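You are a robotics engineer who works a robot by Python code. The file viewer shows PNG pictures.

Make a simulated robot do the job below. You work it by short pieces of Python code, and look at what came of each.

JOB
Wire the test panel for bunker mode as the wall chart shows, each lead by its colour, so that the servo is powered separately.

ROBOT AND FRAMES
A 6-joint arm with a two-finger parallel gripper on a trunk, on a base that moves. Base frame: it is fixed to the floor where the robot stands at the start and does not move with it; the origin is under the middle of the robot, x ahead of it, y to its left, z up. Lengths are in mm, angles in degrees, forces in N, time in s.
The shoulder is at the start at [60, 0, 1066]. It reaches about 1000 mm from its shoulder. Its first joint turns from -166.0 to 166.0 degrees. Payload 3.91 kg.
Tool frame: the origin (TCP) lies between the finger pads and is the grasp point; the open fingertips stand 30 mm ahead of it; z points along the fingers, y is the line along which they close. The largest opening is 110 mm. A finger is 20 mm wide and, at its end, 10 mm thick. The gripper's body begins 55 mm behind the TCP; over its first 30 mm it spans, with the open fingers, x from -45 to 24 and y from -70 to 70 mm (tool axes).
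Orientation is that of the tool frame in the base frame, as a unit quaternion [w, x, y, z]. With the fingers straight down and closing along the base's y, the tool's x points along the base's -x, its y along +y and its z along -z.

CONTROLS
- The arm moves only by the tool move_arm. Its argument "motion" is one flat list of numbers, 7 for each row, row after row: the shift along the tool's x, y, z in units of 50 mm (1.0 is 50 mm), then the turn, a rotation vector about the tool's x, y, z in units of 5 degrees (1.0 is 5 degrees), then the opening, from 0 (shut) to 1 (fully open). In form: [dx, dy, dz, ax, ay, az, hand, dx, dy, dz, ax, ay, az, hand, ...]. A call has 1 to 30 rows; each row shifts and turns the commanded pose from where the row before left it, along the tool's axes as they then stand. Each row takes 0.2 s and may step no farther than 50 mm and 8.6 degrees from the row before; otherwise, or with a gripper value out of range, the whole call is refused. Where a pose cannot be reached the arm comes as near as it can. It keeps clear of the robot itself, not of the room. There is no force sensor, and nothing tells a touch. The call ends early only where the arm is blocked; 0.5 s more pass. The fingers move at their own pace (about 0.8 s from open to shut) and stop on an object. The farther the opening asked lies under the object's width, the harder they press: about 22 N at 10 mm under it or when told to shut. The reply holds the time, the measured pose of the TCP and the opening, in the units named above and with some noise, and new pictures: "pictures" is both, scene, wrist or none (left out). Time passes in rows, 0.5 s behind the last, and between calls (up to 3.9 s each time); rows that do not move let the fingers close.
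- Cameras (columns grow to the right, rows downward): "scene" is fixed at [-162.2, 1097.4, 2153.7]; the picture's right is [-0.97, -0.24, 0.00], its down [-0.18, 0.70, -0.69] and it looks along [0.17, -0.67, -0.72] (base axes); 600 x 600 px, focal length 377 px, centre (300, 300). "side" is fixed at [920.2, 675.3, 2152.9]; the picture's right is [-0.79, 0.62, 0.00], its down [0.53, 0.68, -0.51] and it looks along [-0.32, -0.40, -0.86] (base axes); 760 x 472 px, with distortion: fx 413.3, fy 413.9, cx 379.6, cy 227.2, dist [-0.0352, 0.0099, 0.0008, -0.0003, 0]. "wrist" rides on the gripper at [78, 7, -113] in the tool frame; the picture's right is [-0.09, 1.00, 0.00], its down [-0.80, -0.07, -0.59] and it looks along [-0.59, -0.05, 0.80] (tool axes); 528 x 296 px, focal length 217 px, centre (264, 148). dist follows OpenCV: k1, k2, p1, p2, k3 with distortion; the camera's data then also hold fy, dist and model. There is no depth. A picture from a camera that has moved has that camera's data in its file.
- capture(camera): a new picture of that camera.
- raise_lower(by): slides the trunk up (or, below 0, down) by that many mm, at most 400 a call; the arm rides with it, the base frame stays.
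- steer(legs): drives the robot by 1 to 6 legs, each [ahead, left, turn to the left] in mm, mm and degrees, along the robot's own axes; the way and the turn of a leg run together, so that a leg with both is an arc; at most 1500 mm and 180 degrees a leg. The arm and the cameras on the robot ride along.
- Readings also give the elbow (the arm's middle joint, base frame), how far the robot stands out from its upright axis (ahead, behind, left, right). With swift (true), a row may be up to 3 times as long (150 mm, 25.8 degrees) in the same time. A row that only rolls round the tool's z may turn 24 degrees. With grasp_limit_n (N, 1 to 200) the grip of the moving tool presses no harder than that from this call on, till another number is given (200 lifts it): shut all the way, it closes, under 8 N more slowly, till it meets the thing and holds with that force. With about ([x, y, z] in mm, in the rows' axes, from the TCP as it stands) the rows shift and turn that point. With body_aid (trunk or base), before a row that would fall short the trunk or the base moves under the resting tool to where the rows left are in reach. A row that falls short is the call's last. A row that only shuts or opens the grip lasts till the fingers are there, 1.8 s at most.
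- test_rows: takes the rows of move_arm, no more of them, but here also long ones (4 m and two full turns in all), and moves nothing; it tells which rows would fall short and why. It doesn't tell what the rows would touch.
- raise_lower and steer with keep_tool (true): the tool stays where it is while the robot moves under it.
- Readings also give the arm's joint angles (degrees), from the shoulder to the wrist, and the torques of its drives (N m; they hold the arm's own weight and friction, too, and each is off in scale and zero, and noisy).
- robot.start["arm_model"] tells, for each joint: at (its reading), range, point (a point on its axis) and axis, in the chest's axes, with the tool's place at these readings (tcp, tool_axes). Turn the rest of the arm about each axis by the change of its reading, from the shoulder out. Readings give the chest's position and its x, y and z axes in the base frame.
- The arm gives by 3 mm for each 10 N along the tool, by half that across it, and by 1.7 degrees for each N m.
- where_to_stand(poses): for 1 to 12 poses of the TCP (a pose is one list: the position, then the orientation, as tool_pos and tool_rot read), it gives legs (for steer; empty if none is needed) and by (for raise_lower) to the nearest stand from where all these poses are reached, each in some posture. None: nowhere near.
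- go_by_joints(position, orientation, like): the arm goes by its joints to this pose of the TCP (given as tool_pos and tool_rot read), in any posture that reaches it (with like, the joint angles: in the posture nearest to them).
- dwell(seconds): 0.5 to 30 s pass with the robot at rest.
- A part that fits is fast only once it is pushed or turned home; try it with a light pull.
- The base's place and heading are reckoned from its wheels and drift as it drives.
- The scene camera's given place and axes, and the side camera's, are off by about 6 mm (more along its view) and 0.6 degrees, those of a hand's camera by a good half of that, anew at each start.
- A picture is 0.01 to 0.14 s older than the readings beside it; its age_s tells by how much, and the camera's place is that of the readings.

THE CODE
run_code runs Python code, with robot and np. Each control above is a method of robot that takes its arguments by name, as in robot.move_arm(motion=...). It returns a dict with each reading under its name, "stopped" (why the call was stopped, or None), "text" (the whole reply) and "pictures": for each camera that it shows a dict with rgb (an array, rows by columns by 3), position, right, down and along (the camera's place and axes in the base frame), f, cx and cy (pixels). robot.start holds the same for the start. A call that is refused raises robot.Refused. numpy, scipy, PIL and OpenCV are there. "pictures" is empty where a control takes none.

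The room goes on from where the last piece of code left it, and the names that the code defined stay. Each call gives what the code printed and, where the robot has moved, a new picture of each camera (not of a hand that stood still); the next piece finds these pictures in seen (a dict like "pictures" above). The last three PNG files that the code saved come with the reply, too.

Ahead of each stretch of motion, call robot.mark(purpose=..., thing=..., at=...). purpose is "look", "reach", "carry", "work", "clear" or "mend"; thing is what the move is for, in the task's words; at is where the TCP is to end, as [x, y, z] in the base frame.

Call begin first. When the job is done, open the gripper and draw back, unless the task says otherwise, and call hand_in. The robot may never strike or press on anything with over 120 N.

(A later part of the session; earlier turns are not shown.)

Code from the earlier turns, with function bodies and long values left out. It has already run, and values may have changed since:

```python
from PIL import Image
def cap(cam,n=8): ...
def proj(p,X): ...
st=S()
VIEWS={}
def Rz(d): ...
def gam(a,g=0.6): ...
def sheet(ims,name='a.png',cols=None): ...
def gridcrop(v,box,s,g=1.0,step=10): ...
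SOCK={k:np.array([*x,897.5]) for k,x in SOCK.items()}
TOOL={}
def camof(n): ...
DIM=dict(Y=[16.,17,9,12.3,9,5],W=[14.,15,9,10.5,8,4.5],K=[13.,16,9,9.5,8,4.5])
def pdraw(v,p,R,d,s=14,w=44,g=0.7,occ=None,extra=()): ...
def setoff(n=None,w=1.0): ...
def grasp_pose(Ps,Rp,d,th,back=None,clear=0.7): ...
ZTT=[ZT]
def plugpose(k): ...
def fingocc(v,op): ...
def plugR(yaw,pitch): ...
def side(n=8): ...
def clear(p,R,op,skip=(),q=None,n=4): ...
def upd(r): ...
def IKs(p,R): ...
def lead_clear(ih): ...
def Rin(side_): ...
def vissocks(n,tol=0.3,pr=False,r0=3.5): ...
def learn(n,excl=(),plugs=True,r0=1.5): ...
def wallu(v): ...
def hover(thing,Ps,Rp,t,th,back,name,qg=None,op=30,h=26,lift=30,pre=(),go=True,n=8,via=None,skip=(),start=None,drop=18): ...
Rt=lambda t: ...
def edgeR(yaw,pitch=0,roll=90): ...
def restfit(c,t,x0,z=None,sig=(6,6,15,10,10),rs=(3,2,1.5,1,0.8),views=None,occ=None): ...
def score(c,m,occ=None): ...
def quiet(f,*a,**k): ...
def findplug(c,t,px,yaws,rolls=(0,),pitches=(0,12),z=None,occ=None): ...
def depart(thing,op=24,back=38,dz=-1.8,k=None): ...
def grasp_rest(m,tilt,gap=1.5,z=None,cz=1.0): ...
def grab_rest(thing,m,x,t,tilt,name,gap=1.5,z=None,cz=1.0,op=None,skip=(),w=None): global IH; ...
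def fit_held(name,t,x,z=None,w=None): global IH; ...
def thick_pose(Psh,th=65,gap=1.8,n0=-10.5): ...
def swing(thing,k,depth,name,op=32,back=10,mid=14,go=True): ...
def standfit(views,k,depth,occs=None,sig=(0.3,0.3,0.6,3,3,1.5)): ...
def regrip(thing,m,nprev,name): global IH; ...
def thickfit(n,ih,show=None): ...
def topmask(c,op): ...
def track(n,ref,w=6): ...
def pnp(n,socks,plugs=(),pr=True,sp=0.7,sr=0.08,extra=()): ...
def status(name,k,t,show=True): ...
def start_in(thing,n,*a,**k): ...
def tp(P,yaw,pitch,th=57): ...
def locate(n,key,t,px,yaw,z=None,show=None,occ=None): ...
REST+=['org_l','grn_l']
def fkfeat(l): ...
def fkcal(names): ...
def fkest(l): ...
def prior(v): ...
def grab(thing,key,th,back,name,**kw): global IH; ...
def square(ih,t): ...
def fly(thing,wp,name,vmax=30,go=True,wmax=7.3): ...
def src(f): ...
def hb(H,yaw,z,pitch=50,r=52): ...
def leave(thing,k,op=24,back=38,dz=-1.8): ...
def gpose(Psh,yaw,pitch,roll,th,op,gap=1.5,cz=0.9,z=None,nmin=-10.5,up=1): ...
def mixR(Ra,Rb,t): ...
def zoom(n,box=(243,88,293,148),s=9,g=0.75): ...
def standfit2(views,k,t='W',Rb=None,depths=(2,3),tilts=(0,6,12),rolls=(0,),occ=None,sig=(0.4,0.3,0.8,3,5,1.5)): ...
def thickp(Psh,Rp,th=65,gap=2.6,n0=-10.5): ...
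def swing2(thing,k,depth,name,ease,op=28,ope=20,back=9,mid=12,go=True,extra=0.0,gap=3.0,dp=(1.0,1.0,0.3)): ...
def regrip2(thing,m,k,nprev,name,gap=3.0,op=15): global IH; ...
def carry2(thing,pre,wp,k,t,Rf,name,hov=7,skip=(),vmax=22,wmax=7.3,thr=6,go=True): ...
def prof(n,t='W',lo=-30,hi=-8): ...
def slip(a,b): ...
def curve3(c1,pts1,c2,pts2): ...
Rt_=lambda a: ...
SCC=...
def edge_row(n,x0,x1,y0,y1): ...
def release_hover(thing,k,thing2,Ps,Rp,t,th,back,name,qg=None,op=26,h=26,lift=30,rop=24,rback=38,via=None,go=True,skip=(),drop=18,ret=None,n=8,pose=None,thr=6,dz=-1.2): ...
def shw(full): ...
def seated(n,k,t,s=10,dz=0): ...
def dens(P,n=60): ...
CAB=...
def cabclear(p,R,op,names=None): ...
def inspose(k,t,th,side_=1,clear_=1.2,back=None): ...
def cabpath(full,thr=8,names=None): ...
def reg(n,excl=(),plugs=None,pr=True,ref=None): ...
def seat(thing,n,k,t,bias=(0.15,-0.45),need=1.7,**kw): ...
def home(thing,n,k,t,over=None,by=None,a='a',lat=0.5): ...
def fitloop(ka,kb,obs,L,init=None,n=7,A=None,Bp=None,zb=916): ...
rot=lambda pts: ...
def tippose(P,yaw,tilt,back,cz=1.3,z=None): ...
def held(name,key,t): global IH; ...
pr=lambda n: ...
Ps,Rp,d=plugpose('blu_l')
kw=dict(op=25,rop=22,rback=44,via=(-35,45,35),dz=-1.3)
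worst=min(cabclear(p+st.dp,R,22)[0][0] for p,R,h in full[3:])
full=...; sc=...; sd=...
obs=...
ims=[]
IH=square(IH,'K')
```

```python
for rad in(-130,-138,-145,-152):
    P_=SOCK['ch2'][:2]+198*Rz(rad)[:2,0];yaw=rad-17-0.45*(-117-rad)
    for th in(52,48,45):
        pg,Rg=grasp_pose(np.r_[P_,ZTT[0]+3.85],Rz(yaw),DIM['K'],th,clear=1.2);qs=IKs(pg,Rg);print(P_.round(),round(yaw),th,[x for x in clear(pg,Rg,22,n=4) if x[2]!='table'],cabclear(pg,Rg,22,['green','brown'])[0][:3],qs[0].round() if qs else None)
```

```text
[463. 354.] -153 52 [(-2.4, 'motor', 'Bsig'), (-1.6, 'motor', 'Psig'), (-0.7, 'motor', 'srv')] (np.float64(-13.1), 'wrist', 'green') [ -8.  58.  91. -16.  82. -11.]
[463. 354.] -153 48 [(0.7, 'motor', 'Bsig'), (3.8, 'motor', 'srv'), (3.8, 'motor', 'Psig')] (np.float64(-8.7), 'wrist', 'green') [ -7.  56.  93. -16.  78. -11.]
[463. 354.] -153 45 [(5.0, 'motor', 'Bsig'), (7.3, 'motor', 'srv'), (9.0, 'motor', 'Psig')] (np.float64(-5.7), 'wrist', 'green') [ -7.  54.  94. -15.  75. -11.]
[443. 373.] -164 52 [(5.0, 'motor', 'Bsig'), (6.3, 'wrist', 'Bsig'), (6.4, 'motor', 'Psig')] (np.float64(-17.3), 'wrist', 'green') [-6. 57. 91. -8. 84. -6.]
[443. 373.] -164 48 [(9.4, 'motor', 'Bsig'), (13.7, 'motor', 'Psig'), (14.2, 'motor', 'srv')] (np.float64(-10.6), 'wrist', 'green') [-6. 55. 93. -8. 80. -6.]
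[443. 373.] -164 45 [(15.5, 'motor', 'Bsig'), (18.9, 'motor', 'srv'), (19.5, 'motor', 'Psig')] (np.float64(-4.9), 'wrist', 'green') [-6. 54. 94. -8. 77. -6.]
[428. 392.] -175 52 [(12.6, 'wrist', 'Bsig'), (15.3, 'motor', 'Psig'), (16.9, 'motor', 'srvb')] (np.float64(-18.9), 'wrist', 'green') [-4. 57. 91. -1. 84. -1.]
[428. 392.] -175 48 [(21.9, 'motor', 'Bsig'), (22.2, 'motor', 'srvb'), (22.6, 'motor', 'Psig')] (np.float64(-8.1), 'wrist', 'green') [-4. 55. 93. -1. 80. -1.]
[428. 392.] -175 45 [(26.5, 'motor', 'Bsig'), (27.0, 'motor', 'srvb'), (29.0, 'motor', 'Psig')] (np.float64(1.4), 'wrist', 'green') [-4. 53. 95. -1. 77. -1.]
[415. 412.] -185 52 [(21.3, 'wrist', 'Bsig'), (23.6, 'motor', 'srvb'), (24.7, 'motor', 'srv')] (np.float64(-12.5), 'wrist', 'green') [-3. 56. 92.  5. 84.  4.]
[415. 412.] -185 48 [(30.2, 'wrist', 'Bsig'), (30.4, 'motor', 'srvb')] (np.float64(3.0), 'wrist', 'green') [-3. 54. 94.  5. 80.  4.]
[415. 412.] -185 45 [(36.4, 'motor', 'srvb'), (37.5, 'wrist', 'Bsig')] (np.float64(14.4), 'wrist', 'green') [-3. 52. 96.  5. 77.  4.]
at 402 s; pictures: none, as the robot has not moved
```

```python
st.dp=np.array([1.0,2.2,0]);st.dr=np.radians([0,-0.42,0.25])
wp=[([424,395,884],plugR(89,10)),([434,470,918],plugR(89,27)),([444,545,962],plugR(89,45)),([490,535,1003],plugR(89,60)),([555,522,975],plugR(89,80))]
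path=carry2('blue lead',[],wp,'ch2','K',Rin(1),'u3',hov=7,vmax=27,go=False);cabpath(path)
if min(cabclear(p+st.dp,R,12)[0][0] for p,R,h in path)>8:path=carry2('blue lead',[],wp,'ch2','K',Rin(1),'u3',hov=7,vmax=27,go=True)
```

```text
rows 21 qmin [-31.  17.  94. -33.  43.  26.] qmax [ 33.  48. 115.  44.  69. 142.] end [-31.  48.  94. -33.  63. 142.] maxstep 14.0 OK
rows 21 qmin [-31.  17.  94. -33.  43.  26.] qmax [ 33.  48. 115.  44.  69. 142.] end [-31.  48.  94. -33.  63. 142.] maxstep 14.0 OK
every row is in reach
t 407.2 p [589.52 526.79 936.5 ] err [-0.12  0.93  1.45] rot err [ 0.47 -0.45  0.14] op 10.9 q [-30.6  46.9  94.4 -33.5  62.4 142.7] tq [  1.19 -23.07  -4.92  -0.92   0.43   0.25] chest [  73.95  447.18 1065.5 ]  
pnp u3 [ 0.41  0.43 -0.4   0.    0.01 -0.01] ['cpow', 'radio', 'ch1', 'ch2'] ['org_r'] tracked 0 med res 0.08
tip [-0.88 -0.68  7.96]
u3 cam [ 1.28 -0.54  1.55 -0.11 -0.1   0.08] read [-0.24 -0.37  0.36  0.13  0.05  0.04] 
    fk [-1.19 -1.41  2.01  0.01 -0.05 -0.01] cmd [-0.12 -1.3  -1.1  -0.34  0.5  -0.1 ]
at 408 s; pictures: scene, wrist, side, a.png
```

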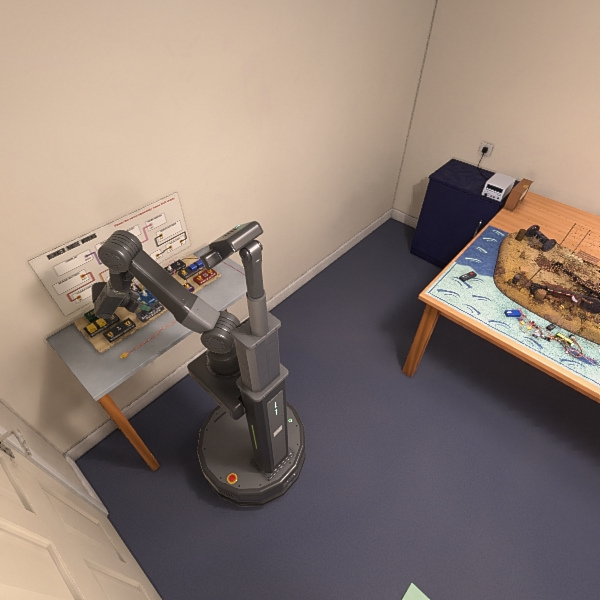

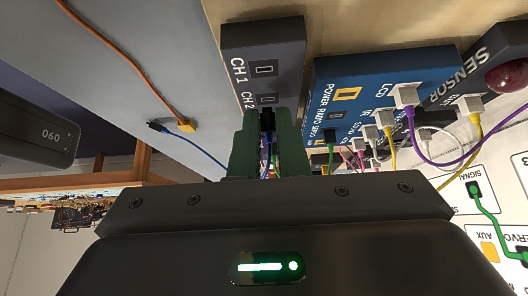

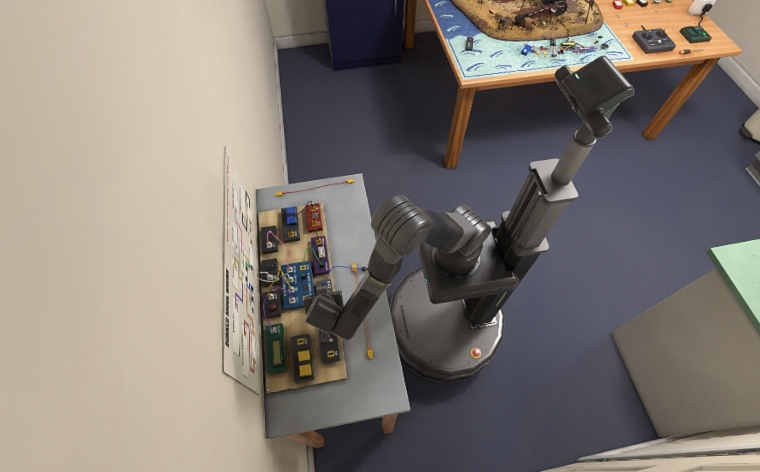

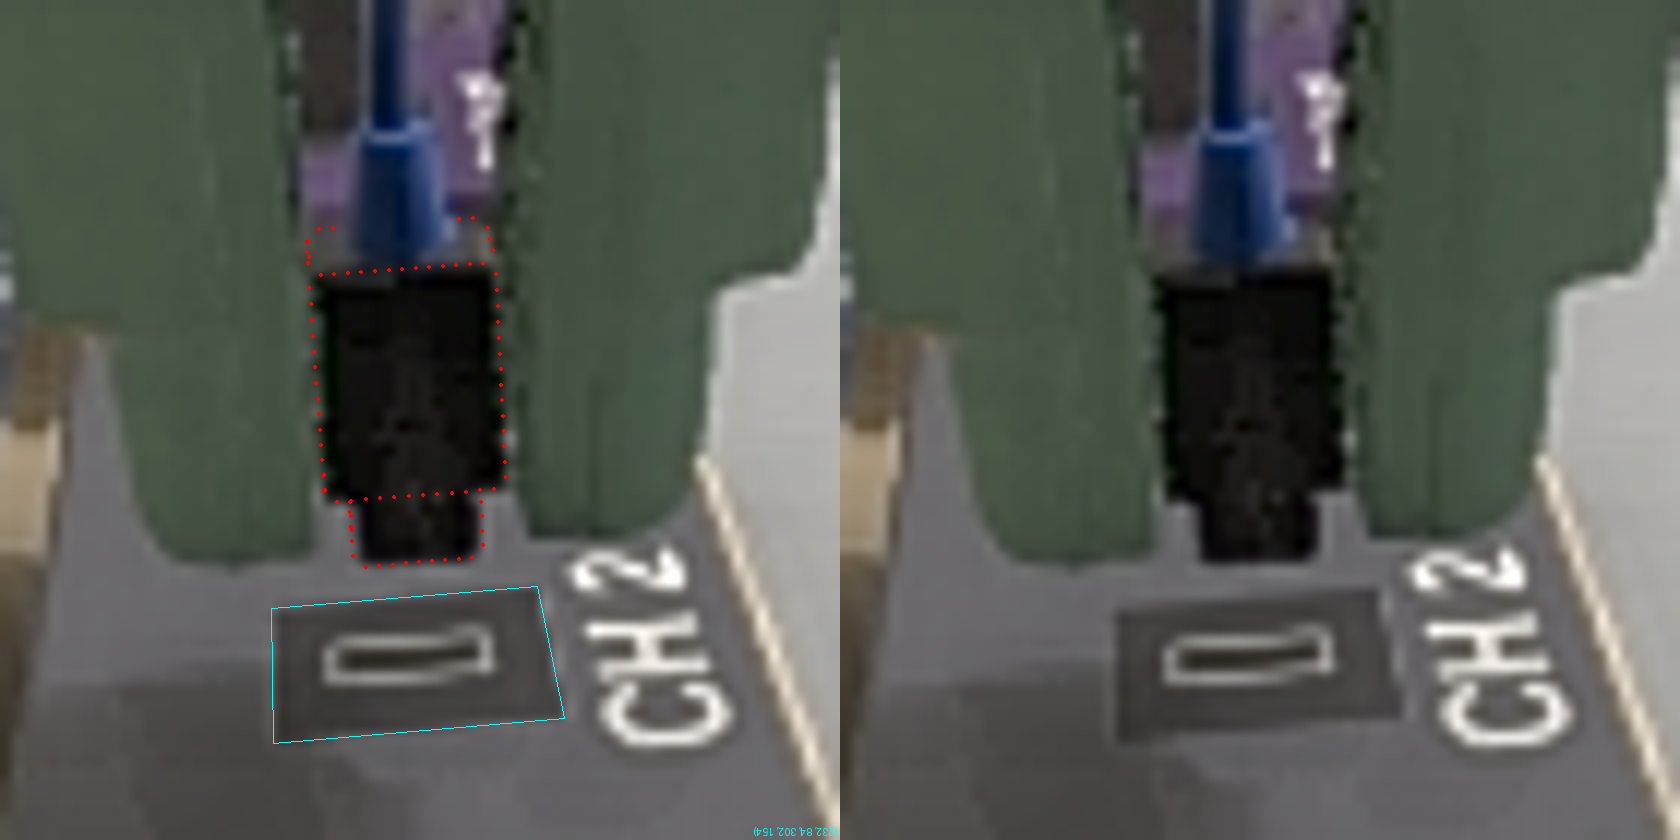

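```python
REST.remove('org_r')
print(seat('blue lead','u3','ch2','K',bias=(-0.3,-0.5),need=1.2,lat=0.3,over=6.0))
```

```text
t 409.4 p [588.76 526.72 926.8 ] err [-1.46  0.69  3.51] rot err [-0.01 -0.54  0.24] op 10.9 q [-30.7  48.3  94.4 -34.3  61.5 143.8] tq [  1.09 -19.81  -3.74  -0.46   0.24   0.25] chest [  73.72  447.4  1065.6 ]  
pnp u3a [ 0.52  1.03 -0.13  0.   -0.    0.03] ['cpow', 'radio', 'ch1'] [] tracked 12 med res 0.06
tip [-0.08  0.41 -2.3 ] lag [0.19 2.47 2.43]
plug in hand (0.0, np.float64(0.99), np.float64(0.99))
t 411.2 p [589.5 527.9 922.4] err [-0.72  2.17  7.47] rot err [-0.65 -0.83  0.35] op 10.9 q [-30.9  49.   94.3 -34.9  61.5 144.5] tq [  0.89 -13.96  -2.11   0.86  -1.29   0.24] chest [  72.44  446.38 1066.3 ]  
pnp u3b [ 0.1   0.45 -0.18  0.01  0.    0.01] ['cpow', 'radio', 'ch1'] [] tracked 12 med res 0.05
tip [-0.07  0.17 -5.86] lag [0.12 2.9  7.01]
plug in hand (0.0, np.float64(0.99), np.float64(0.99))
t 411.8 p [589.55 527.59 922.8 ] err [-0.67  1.56  0.56] rot err [-0.04 -0.52  0.29] op 10.9 q [-30.7  48.6  94.5 -34.5  61.2 144. ] tq [  1.04 -22.85  -3.93  -0.6    0.63   0.15] chest [  74.85  446.98 1066.3 ]  
pnp u3c [ 0.44  0.75 -0.46 -0.   -0.01 -0.  ] ['cpow', 'radio', 'ch1'] [] tracked 13 med res 0.05
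tip [-0.06  0.18 -5.84] lag [ 0.24  2.27 -0.07]
panel (array([-0.12, -0.62]), 0.97) plug (array([0.  , 0.12]), 0.99)
HOME
True
at 412 s; pictures: scene, wrist, side, a.png
```

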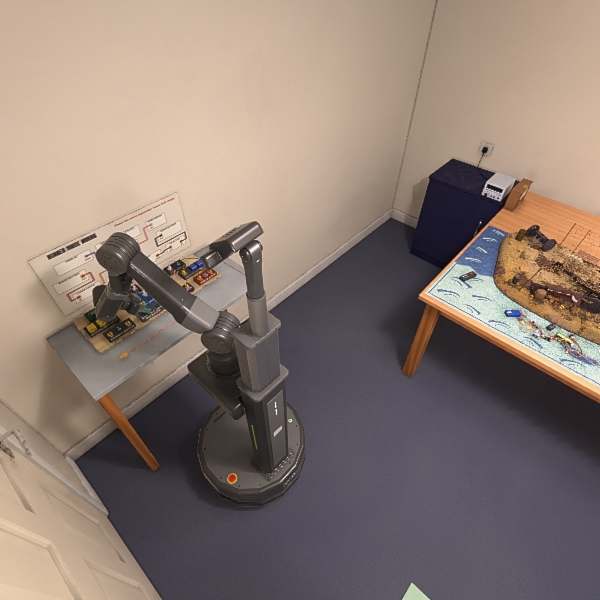

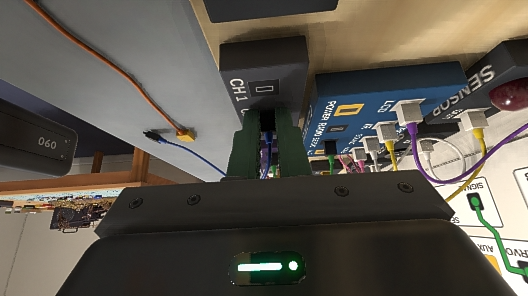

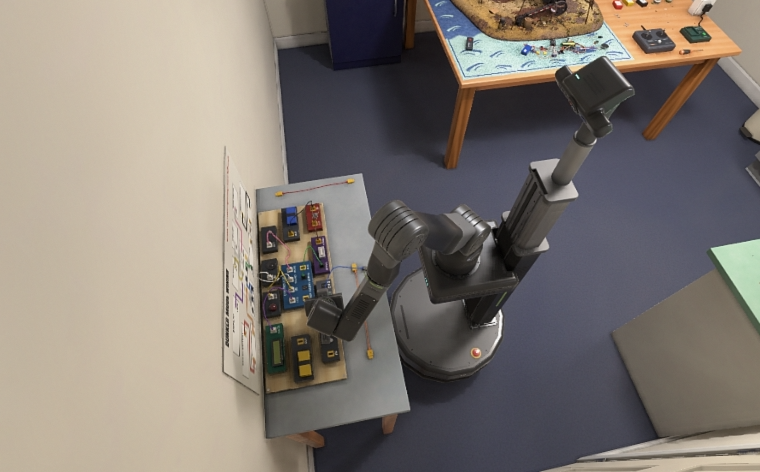

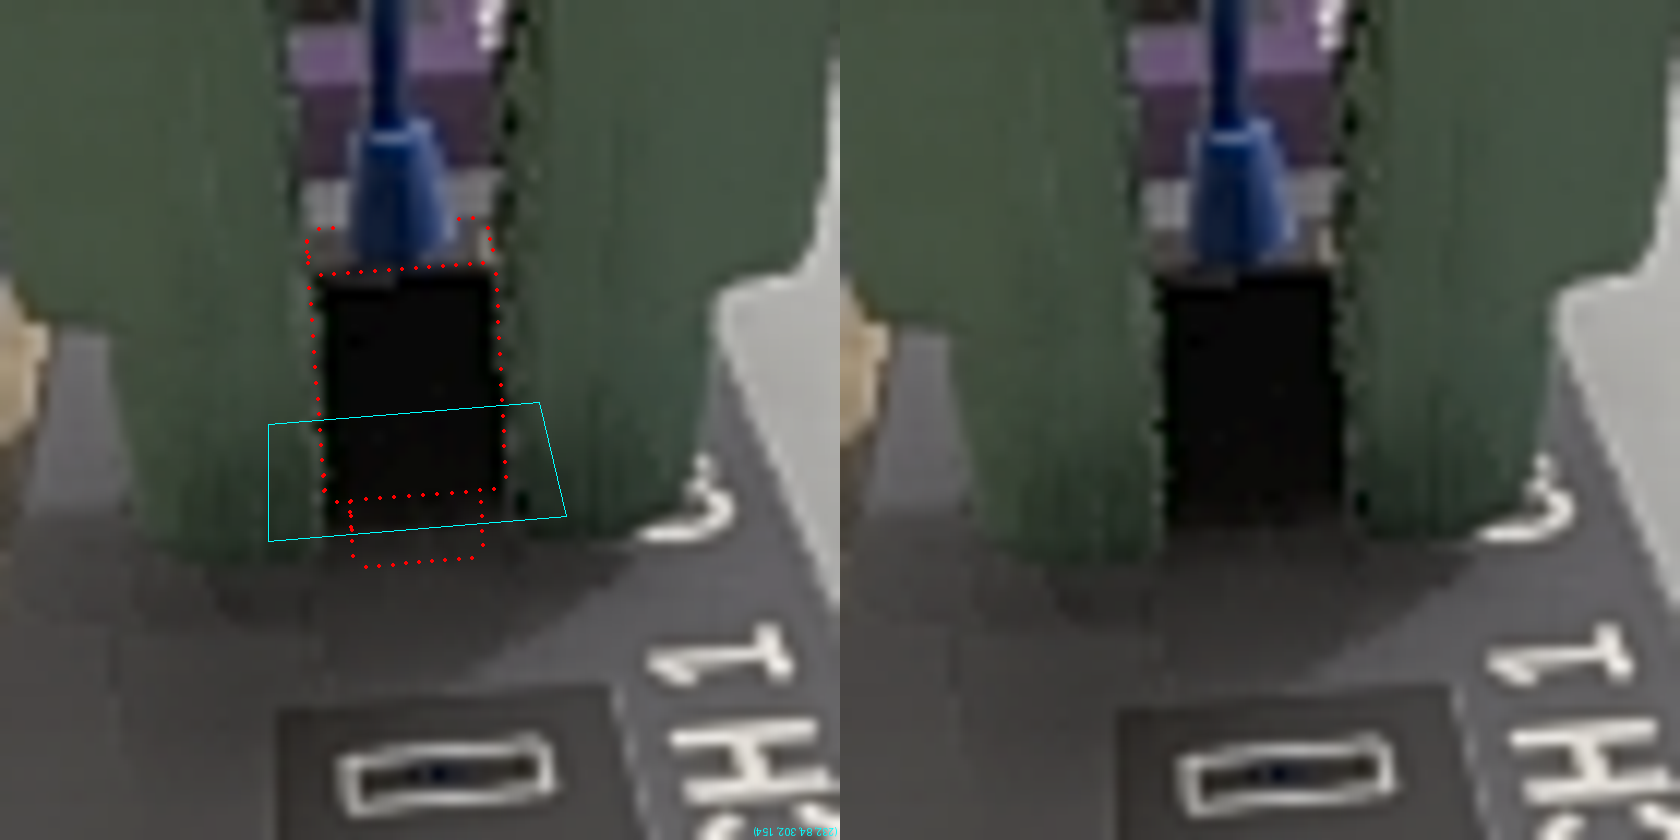

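```python
sd=side(10);sc=dict(SCC,rgb=cap('scene',10)['rgb']);c=camof('u3c')
sheet([gridcrop(sd,(320,250,380,290),12,0.8),gridcrop(VIEWS['u3c'],(135,115,215,165),12,0.6)],'b.png')
x,m=findplug(c,'K',(151.5,135),[170,180,190],rolls=(0,30,-30,90),pitches=(0,12));sheet([pdraw(c,*m,s=14)])
```

```text
0.68 [443.71 430.54 158.64  21.23 -16.14]
0.68 [443.72 429.81 161.57  22.52 -14.29]
0.66 [443.51 425.61 194.05  26.34   0.  ]
at 412 s; pictures: b.png, a.png
```

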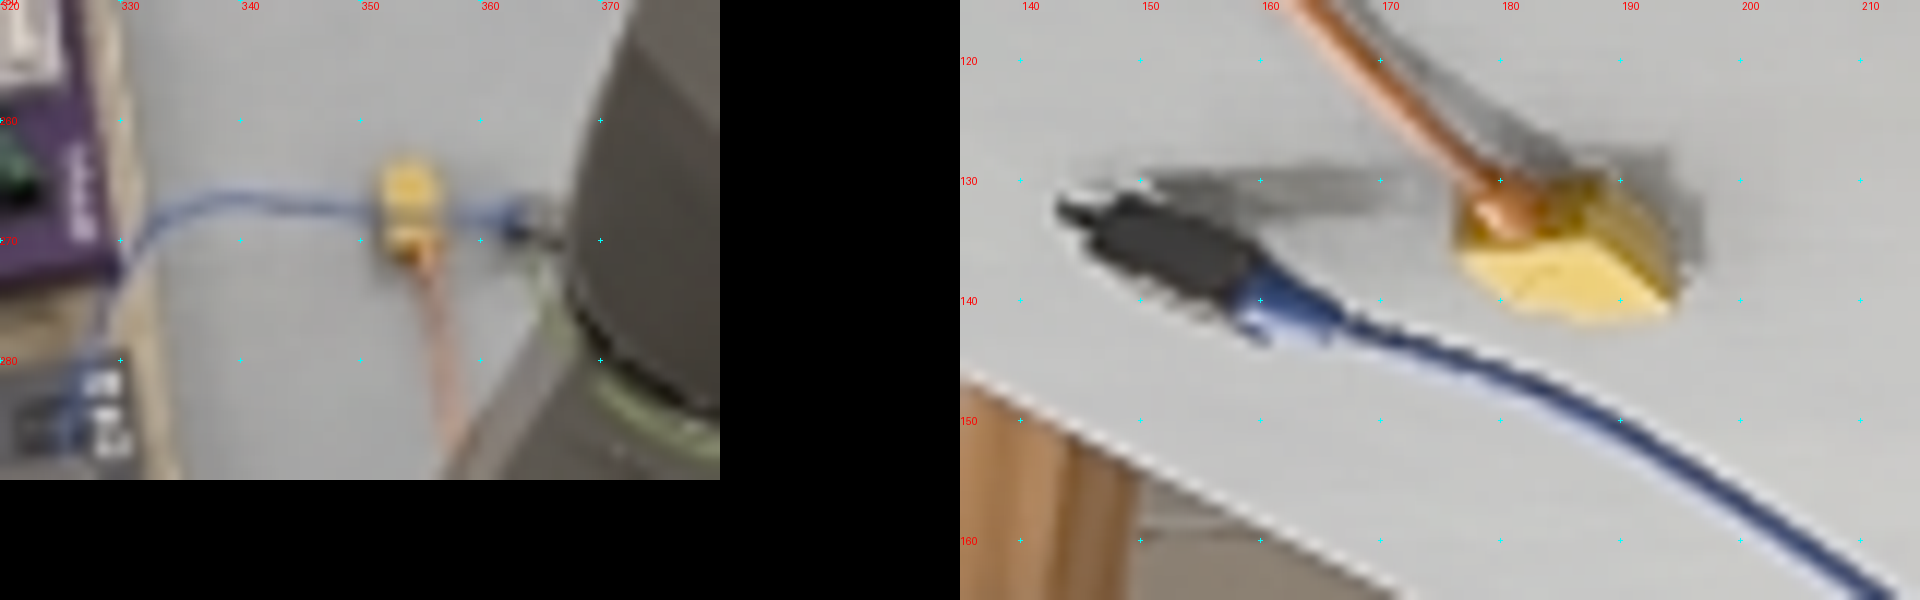

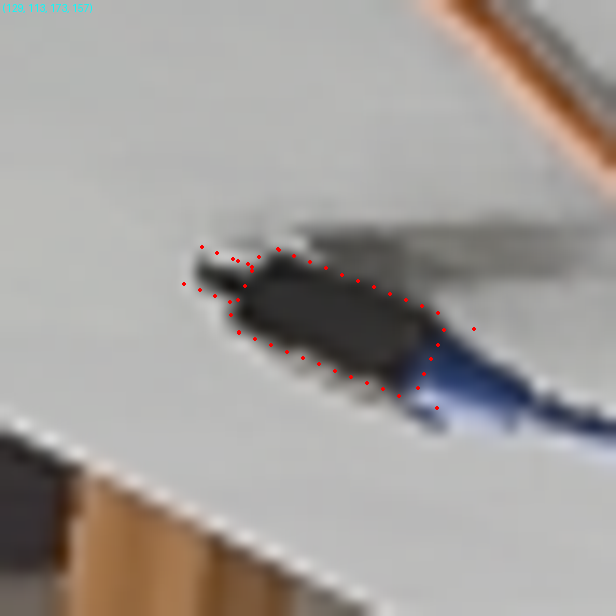

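```python
cv=curve3(c,[(160,139),(167,142),(180,146.3),(190,151),(200,157.5),(211,164.5),(222,172)],sd,[(364,268.3),(360,268.1),(352,267.8),(345,267.2),(339,266.6),(335,267.2),(332,269.5),(329.5,274),(327.5,280),(326,287)])
for r_ in cv:print(r_)
CAB['blue']=dens([r_[0] for r_ in cv[1:]]+[(580,470,945),(589,495,938),(590,505,916)])
mb=(np.array([443.5,423.5,866.]),edgeR(182,27,0),DIM['K']);pose=grasp_rest(mb,28,gap=1.3,cz=1.5)
print(clear(*pose,22),cabclear(*pose,22))
st.dp=np.array([1.2,0.6,-0.3]);st.dr=np.radians([0,-0.45,0.2])
kw=dict(op=24,rop=22,rback=44,via=(-35,25,28),dz=-1.3,pose=pose,h=24)
full=release_hover('blue lead','ch2','blue lead',None,None,'K',0,0,'u4',go=False,**kw);cabpath(full,thr=10)
```

```text
(array([454., 422., 869.]), 0.1)
(array([463., 422., 873.]), 0.2)
(array([480., 422., 880.]), 0.1)
(array([492., 422., 887.]), 0.1)
(array([505., 422., 896.]), 0.2)
(array([519., 423., 906.]), 0.1)
(array([532., 423., 915.]), 0.1)
corner in plug frame [-12.77  -0.   -11.92]
[(1.6, 'fing', 'table'), (44.4, 'motor', 'srv'), (46.4, 'motor', 'rx'), (49.2, 'motor', 'Bsig')] [(np.float64(4.5), 'motor', 'blue', [534.0, 423.0, 916.0]), (np.float64(50.1), 'wrist', 'green', [597.0, 383.0, 942.0]), (np.float64(98.1), 'body', 'brown', [587.0, 297.0, 935.0]), (np.float64(136.7), 'wrist', 'yellow', [716.0, 427.0, 982.0]), (np.float64(147.7), 'wrist', 'purple', [701.0, 491.0, 937.0]), (np.float64(148.6), 'wrist', 'black', [622.0, 243.0, 1012.0])]
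postures [array([ -7.,  42., 101.,   2.,  65.,   3.])] grasp clearance [(1.6, 'fing', 'table'), (44.4, 'motor', 'srv'), (46.4, 'motor', 'rx'), (49.2, 'motor', 'Bsig')]
rows 20 qmin [-33.  36.  91. -34.  61.   3.] qmax [ -7.  49. 102.   2.  71. 143.] end [ -7.  42. 101.   2.  65.   3.] maxstep 11.0 OK
  near (0, [(-0.3, 'fing', 'rx')])
  near (1, [(-0.3, 'fing', 'rx')])
  cable 0 [(np.float64(7.1), 'fR', 'blue', [590.0, 505.0, 916.0])]
at 412 s; pictures: none, as the robot has not moved
```

```python
pose=grasp_rest(mb,27,gap=1.5,cz=4);kw.update(pose=pose,dz=-0.9,h=22)
full=release_hover('blue lead','ch2','blue lead',None,None,'K',0,0,'u4',go=True,**kw)
reg('u4r');sheet([seated('u4r',k,'K',s=10) for k in('ch2','sig','cservo')]+[zoom('u4r',(240,85,290,135),9,0.6)],'a.png')
sd=side(10);sheet([gridcrop(VIEWS['u4'],(220,60,320,185),7,0.7),gridcrop(sd,(330,240,390,300),12,0.8)],'b.png')
```

```text
corner in plug frame [-13.26   0.    -9.36]
postures [array([ -7.,  42., 102.,   2.,  64.,   3.])] grasp clearance [(4.1, 'fing', 'table'), (48.2, 'motor', 'srv'), (50.2, 'motor', 'rx'), (52.7, 'motor', 'Bsig')]
rows 20 qmin [-33.  36.  91. -34.  61.   3.] qmax [ -7.  49. 102.   2.  71. 143.] end [ -7.  42. 102.   2.  64.   3.] maxstep 11.0 OK
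  near (0, [(0.1, 'fing', 'rx')])
  near (1, [(0.1, 'fing', 'rx')])
every row is in reach 20
t 413.6 p [589.49 553.13 959.5 ] err [-1.46  1.9   2.1 ] rot err [ 0.23 -0.56  0.24] op 21.9 q [-33.4  45.7  91.5 -31.5  67.  141.9] tq [  1.38 -22.04  -5.44  -1.1    0.36   0.26] chest [  74.89  446.89 1066.6 ]  
t 417.1 p [464.24 422.32 916.5 ] err [ 1.18 -1.3  -0.74] rot err [-0.   -0.15  0.17] op 23.3 q [ -7.3  41.4 102.2   2.3  63.4   2.9] tq [  0.67 -20.46  -3.33  -0.75   0.5    0.27] chest [  74.4   446.97 1065.9 ]  
pnp u4 [0. 0. 0. 0. 0. 0.] [] [] tracked 0 med res None
pnp u4r [ 0.1   0.25 -0.38  0.   -0.   -0.  ] ['cpow', 'radio', 'ch1'] [] tracked 0 med res 0.13
at 417 s; pictures: scene, wrist, side, a.png, b.png
```

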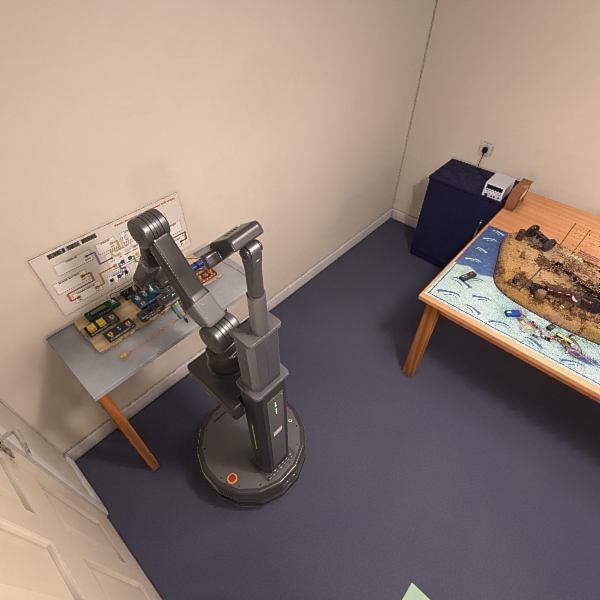

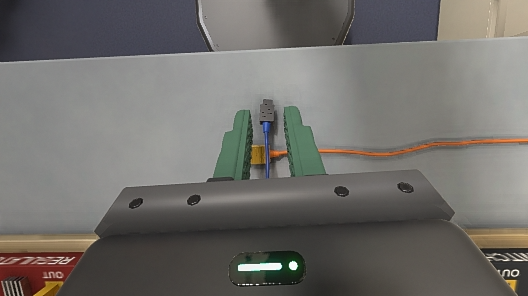

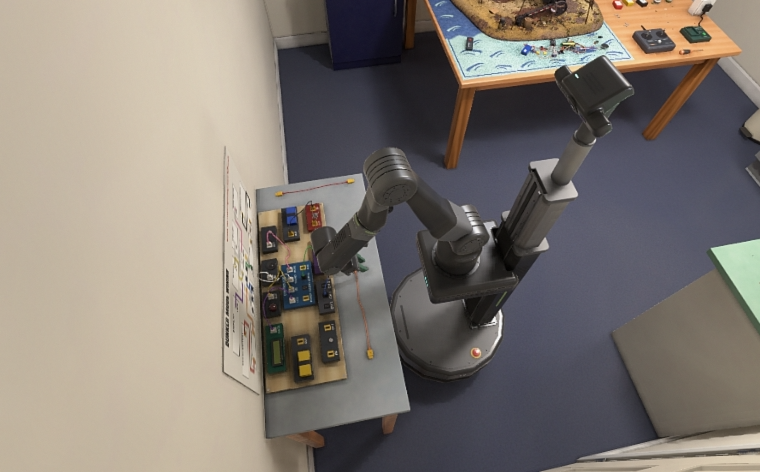

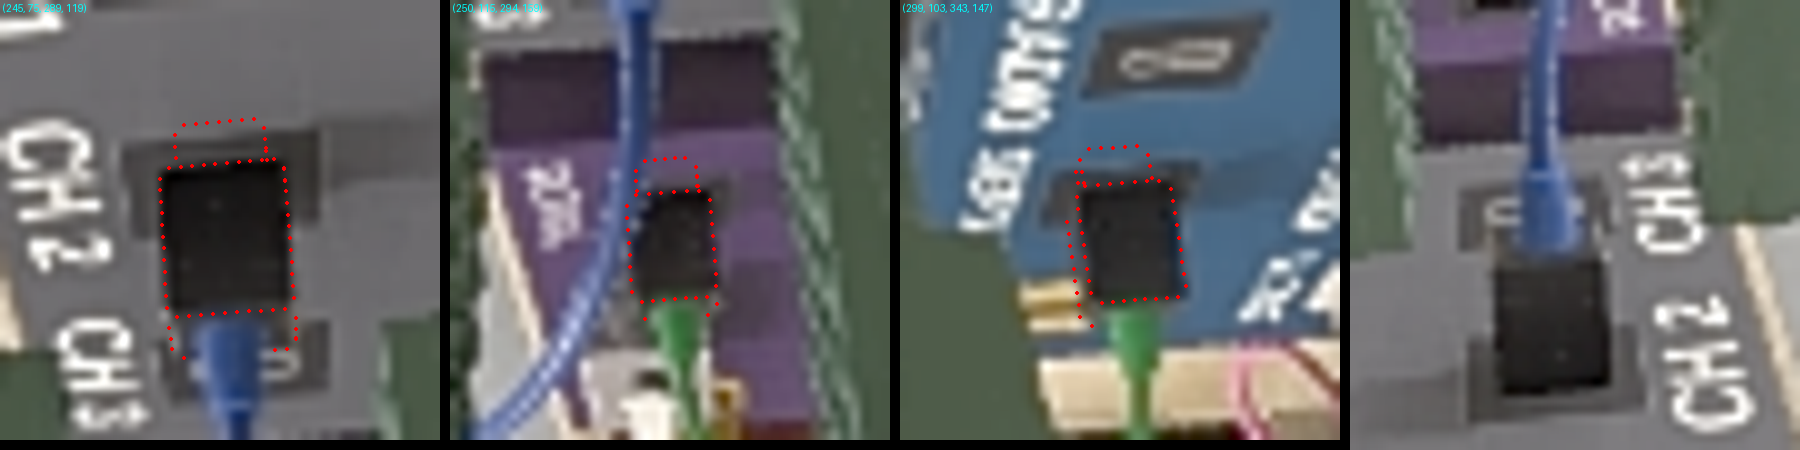

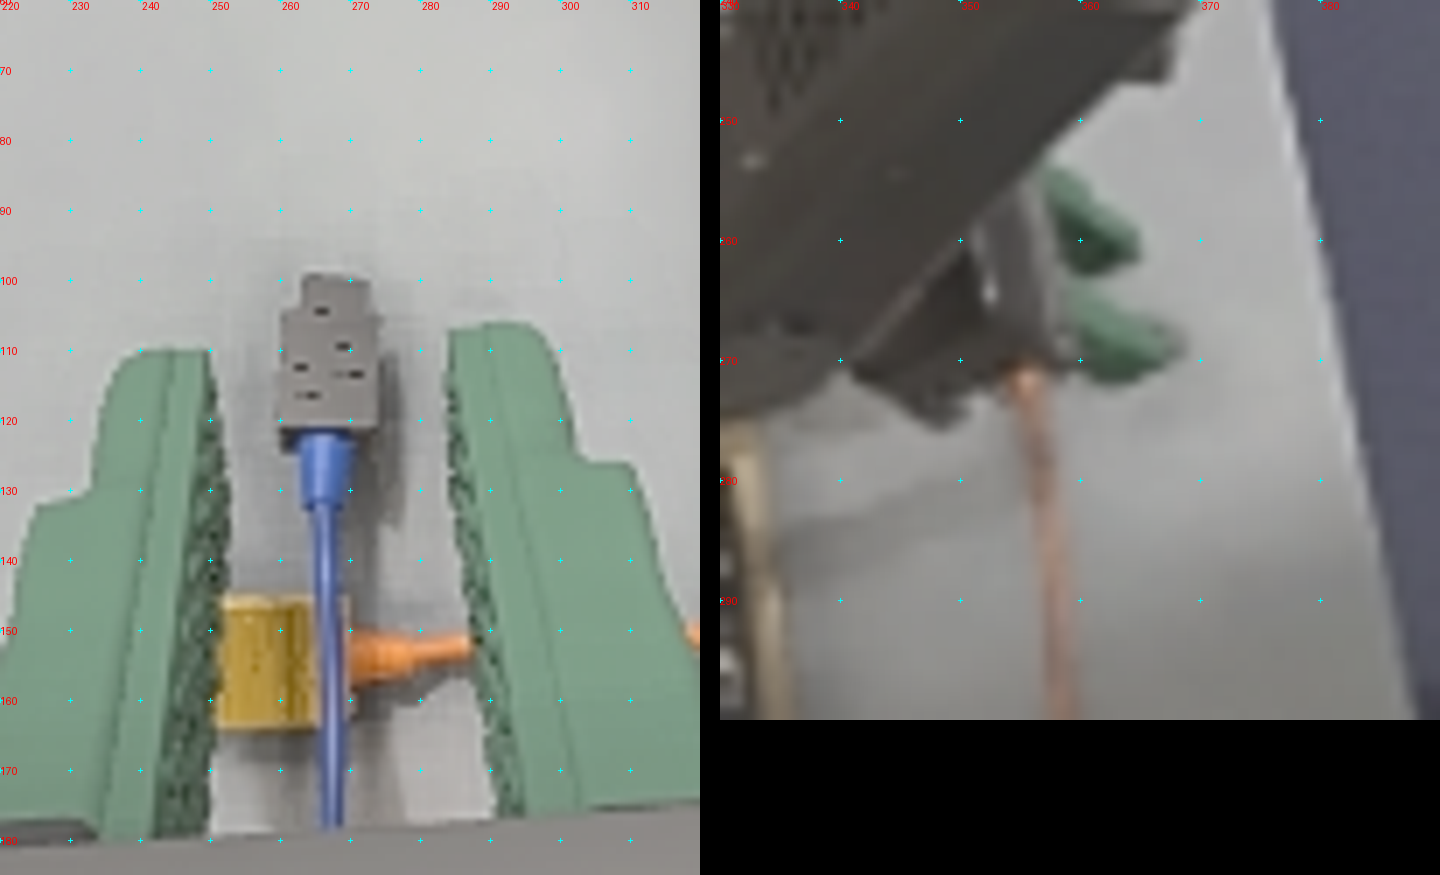

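```python
c=camof('u4');c2=camof('u4r');print(proj(c2,[443,423,866]),proj(c,[443,423,866]))
out=[]
for pi_ in(15,22,28):
    for ro in(-8,0,8):
        x,m=quiet(restfit,c,'K',[442.5,423,178,pi_,ro],views=[c,c2]);out.append((score(c,m,None)+score(c2,m,None),x,m))
out.sort(key=lambda o:-o[0])
for o in out[:5]:print(round(o[0],2),o[1])
_,xb,mb=out[0];sheet([pdraw(c,*mb,s=14),pdraw(c2,*mb,s=14)])
```

```text
[[164.31 120.42]] [[268.14 109.86]]
1.16 [440.16 422.62 173.98  20.15  -0.  ]
1.16 [440.15 422.61 174.13  20.06  -0.  ]
1.15 [440.16 422.61 174.    20.14   0.  ]
1.15 [440.15 422.6  174.17  20.11  -0.  ]
1.15 [440.16 422.61 173.93  20.15  -0.  ]
at 417 s; pictures: a.png
```

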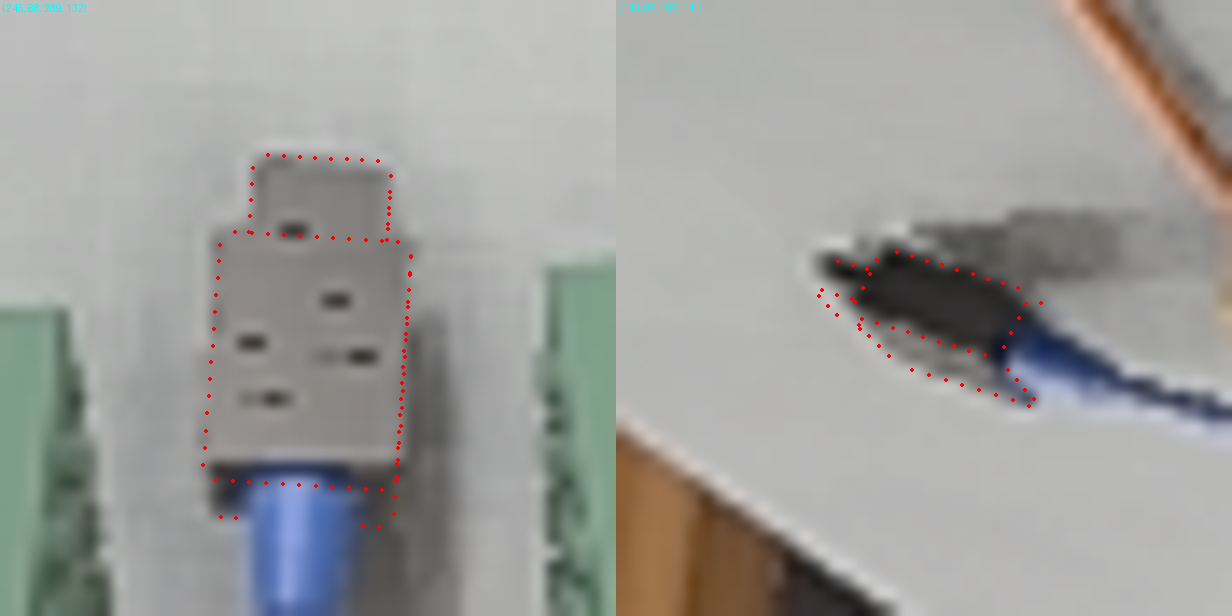

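```python
ims=[]
for cc in(c,c2,camof('u3c')):
    out=[]
    for pi_ in(18,23,28,33):
        x,m=quiet(restfit,cc,'K',[440.5,422.7,175.5,pi_,0],sig=(4,4,1.5 if cc is not c else 10,15,3));out.append((score(cc,m,None),x,m))
    print([(round(o[0],2),o[1].round(1).tolist()) for o in out]);ims.append(pdraw(cc,*max(out,key=lambda o:o[0])[2],s=14))
sheet(ims)
```

```text
[(0.64, [440.1, 422.6, 174.8, 28.2, -1.1]), (0.64, [440.0, 422.6, 174.9, 28.1, -1.1]), (0.64, [440.1, 422.6, 174.9, 28.2, -1.1]), (0.64, [440.0, 422.6, 174.9, 28.1, -1.2])]
[(0.68, [441.5, 424.3, 174.5, 24.0, 0.0]), (0.68, [441.6, 424.4, 174.4, 24.2, 0.2]), (0.71, [441.7, 424.9, 176.0, 25.2, 0.7]), (0.69, [441.6, 424.4, 174.3, 24.0, 0.2])]
[(0.67, [444.0, 428.1, 175.7, 25.9, -7.7]), (0.65, [442.5, 426.2, 176.1, 27.4, -0.2]), (0.67, [442.3, 426.1, 176.0, 27.0, 0.2]), (0.66, [442.8, 426.6, 176.0, 27.9, -0.8])]
at 417 s; pictures: a.png
```

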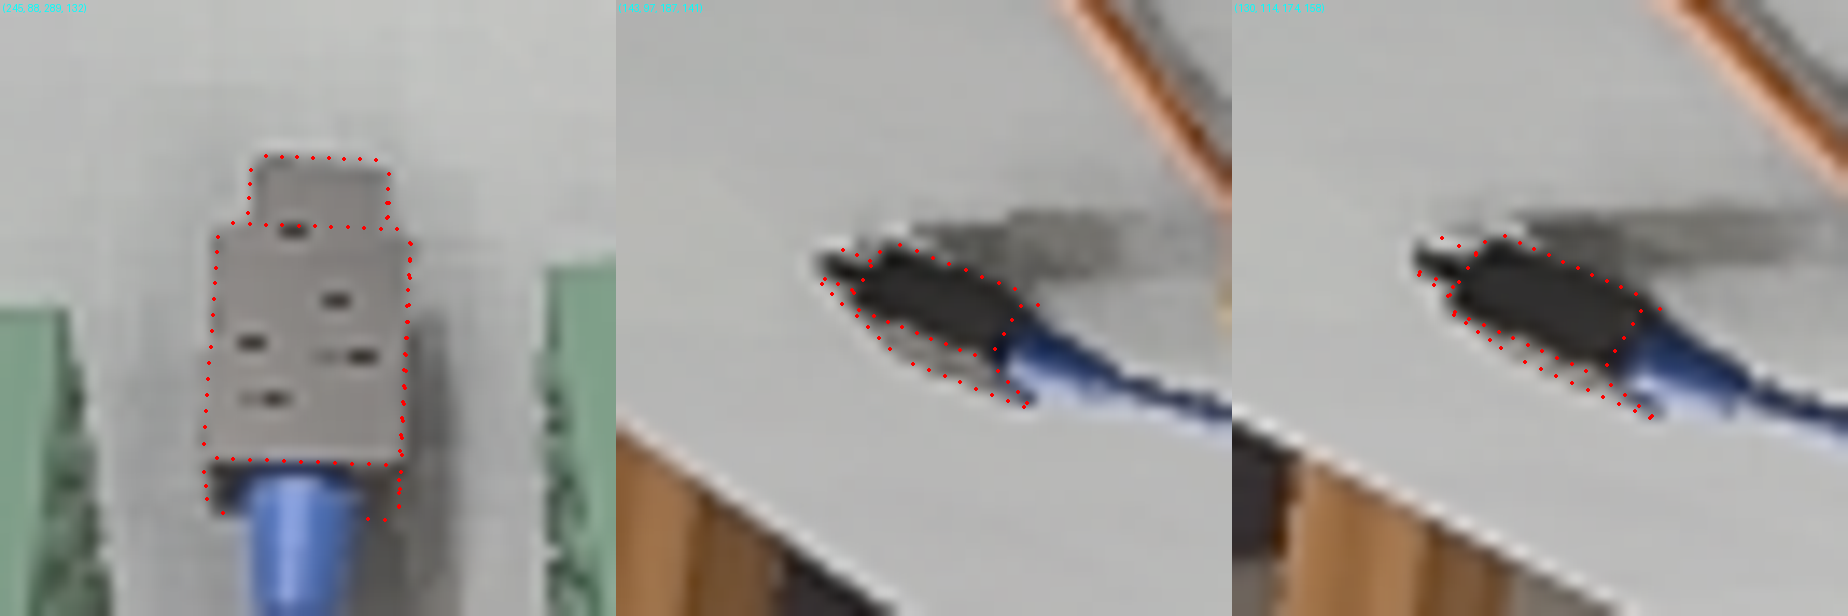

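```python
xb,mb=quiet(restfit,c,'K',[440.1,422.6,174.9,26.3,0],sig=(4,4,3,0.3,0.5));print(xb)
setoff('u4');pg,Rg=grasp_rest(mb,28,gap=1.6,cz=3.5);print(cabclear(pg,Rg,22,['blue']))
xh=grab_rest('blue lead',mb,xb,'K',28,'u5',gap=1.6,cz=3.5,op=23)
```

```text
[439.9  422.59 174.98  26.64  -0.25]
offset [ 0.56 -0.25  0.01] [ 0.05 -0.25  0.04]
corner in plug frame [-13.17   0.03  -7.42]
[(np.float64(8.9), 'motor', 'blue', [531.0, 423.0, 915.0])]
corner in plug frame [-13.17   0.03  -7.42]
grasp clearance [(3.6, 'fing', 'table'), (49.7, 'motor', 'srv'), (52.8, 'motor', 'rx'), (55.7, 'motor', 'srvb')]
rows 5 qmin [ -6.  42. 102.   4.  61.   4.] qmax [ -5.  45. 102.   5.  63.   6.] end [ -5.  45. 102.   5.  61.   6.] maxstep 2.0 OK
t 418.9 p [459.23 420.68 894.5 ] err [-0.39 -0.38  0.15] rot err [-0.14 -0.44  0.35] op 10.8 q [ -5.5  44.5 102.2   4.9  60.9   5.9] tq [  0.79 -19.83  -3.64  -0.63   0.44   0.25] chest [  74.22  446.87 1065.9 ]  
pnp u5 [0. 0. 0. 0. 0. 0.] [] [] tracked 0 med res None
true-target [-0.5   0.28  0.13]
[(0.47, [439.9, 422.8, 176.7, 28.1, 1.2]), (0.44, [439.8, 422.5, 176.8, 28.2, 5.4]), (0.43, [439.9, 422.6, 176.5, 28.3, 3.5]), (0.39, [440.0, 422.8, 177.0, 22.2, 1.4]), (0.36, [440.0, 422.7, 175.7, 22.1, 3.7]), (0.25, [436.3, 422.8, 175.9, 11.2, 0.4])]
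[ 3.39  0.12 36.19] [-124.01   -1.3   179.63] finger over shoulder 1.428391035000424
at 419 s; pictures: scene, wrist, side, a.png
```

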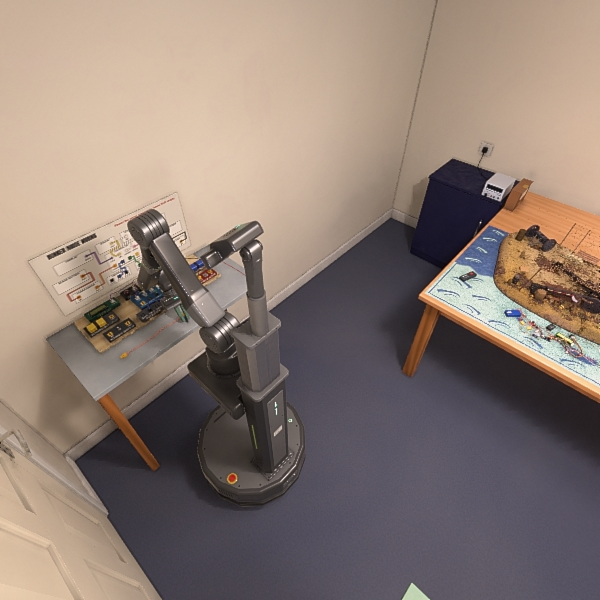

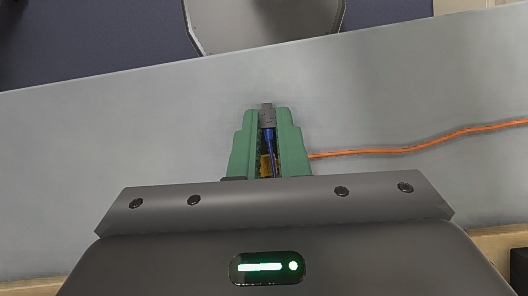

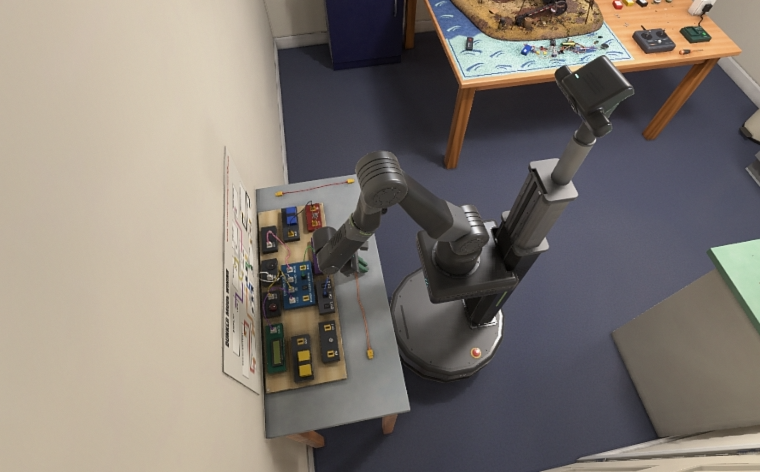

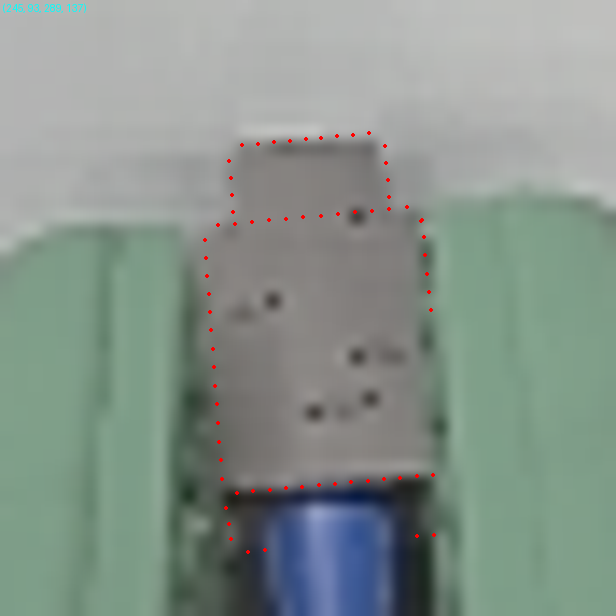

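```python
p,R=TOOL['u5'];x,m=restfit(camof('u5'),'K',[439.9,422.8,176,27.2,0],sig=(4,4,1,0.2,0.5),rs=(1.5,1,0.8),occ=fingocc('u5',11.6))
IH=square([R.T@(m[0]-p),R.T@m[1]],'K');IH[0][1]=-0.05;print(IH[0],lead_clear(IH))
st.dp=np.array([0.7,2.4,0.2]);st.dr=np.radians([0.1,-0.45,0.25])
wp=[([443,425,890],plugR(175,36)),([472,462,950],plugR(160,53)),([528,508,982],plugR(128,63)),([595,512,982],plugR(100,76)),([641,482,945],plugR(91,87))]
path=carry2('blue lead',[],wp,'radio','K',Rin(1),'u6',hov=7,vmax=25,go=False);cabpath(path,names=['green','yellow','purple'])
if min(cabclear(p+st.dp,R,12,['green','yellow','purple'])[0][0] for p,R,h in path)>3:path=carry2('blue lead',[],wp,'radio','K',Rin(1),'u6',hov=7,vmax=25,go=True)
```

```text
fit [439.77 422.87 176.49  27.28   0.11] +- [0.06 0.1  0.65 0.21 0.5 ] n [59] rms 0.67
[ 3.4  -0.05 36.34] 1.4362258442134201
rows 20 qmin [-26.  22.  85. -36.  48.   7.] qmax [ -6.  51. 111.   5.  66. 135.] end [-23.  51.  86. -36.  64. 135.] maxstep 11.0 OK
rows 20 qmin [-26.  22.  85. -36.  48.   7.] qmax [ -6.  51. 111.   5.  66. 135.] end [-23.  51.  86. -36.  64. 135.] maxstep 11.0 OK
every row is in reach
t 423.4 p [652.44 481.69 937.8 ] err [0.03 1.24 1.91] rot err [-0.   -0.7   0.34] op 10.8 q [-23.1  50.6  86.4 -36.4  63.2 135.5] tq [  1.03 -23.56  -5.41  -1.07   0.34   0.26] chest [  74.43  447.55 1065.9 ]  
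pnp u6 [ 0.23  0.39 -0.4  -0.01 -0.   -0.  ] ['cpow', 'radio', 'ch1', 'ch3'] [] tracked 0 med res 0.17
tip [-0.67 -0.56  7.52]
u6 cam [ 1.05 -1.74  0.33  0.04  0.05  0.03] read [ 0.18 -0.69  1.23  0.03 -0.04 -0.03] 
    fk [-0.92 -0.79  2.43 -0.   -0.08  0.04] cmd [ 0.15 -1.92 -0.67  0.03  0.66 -0.37]
at 423 s; pictures: scene, wrist, side, a.png
```

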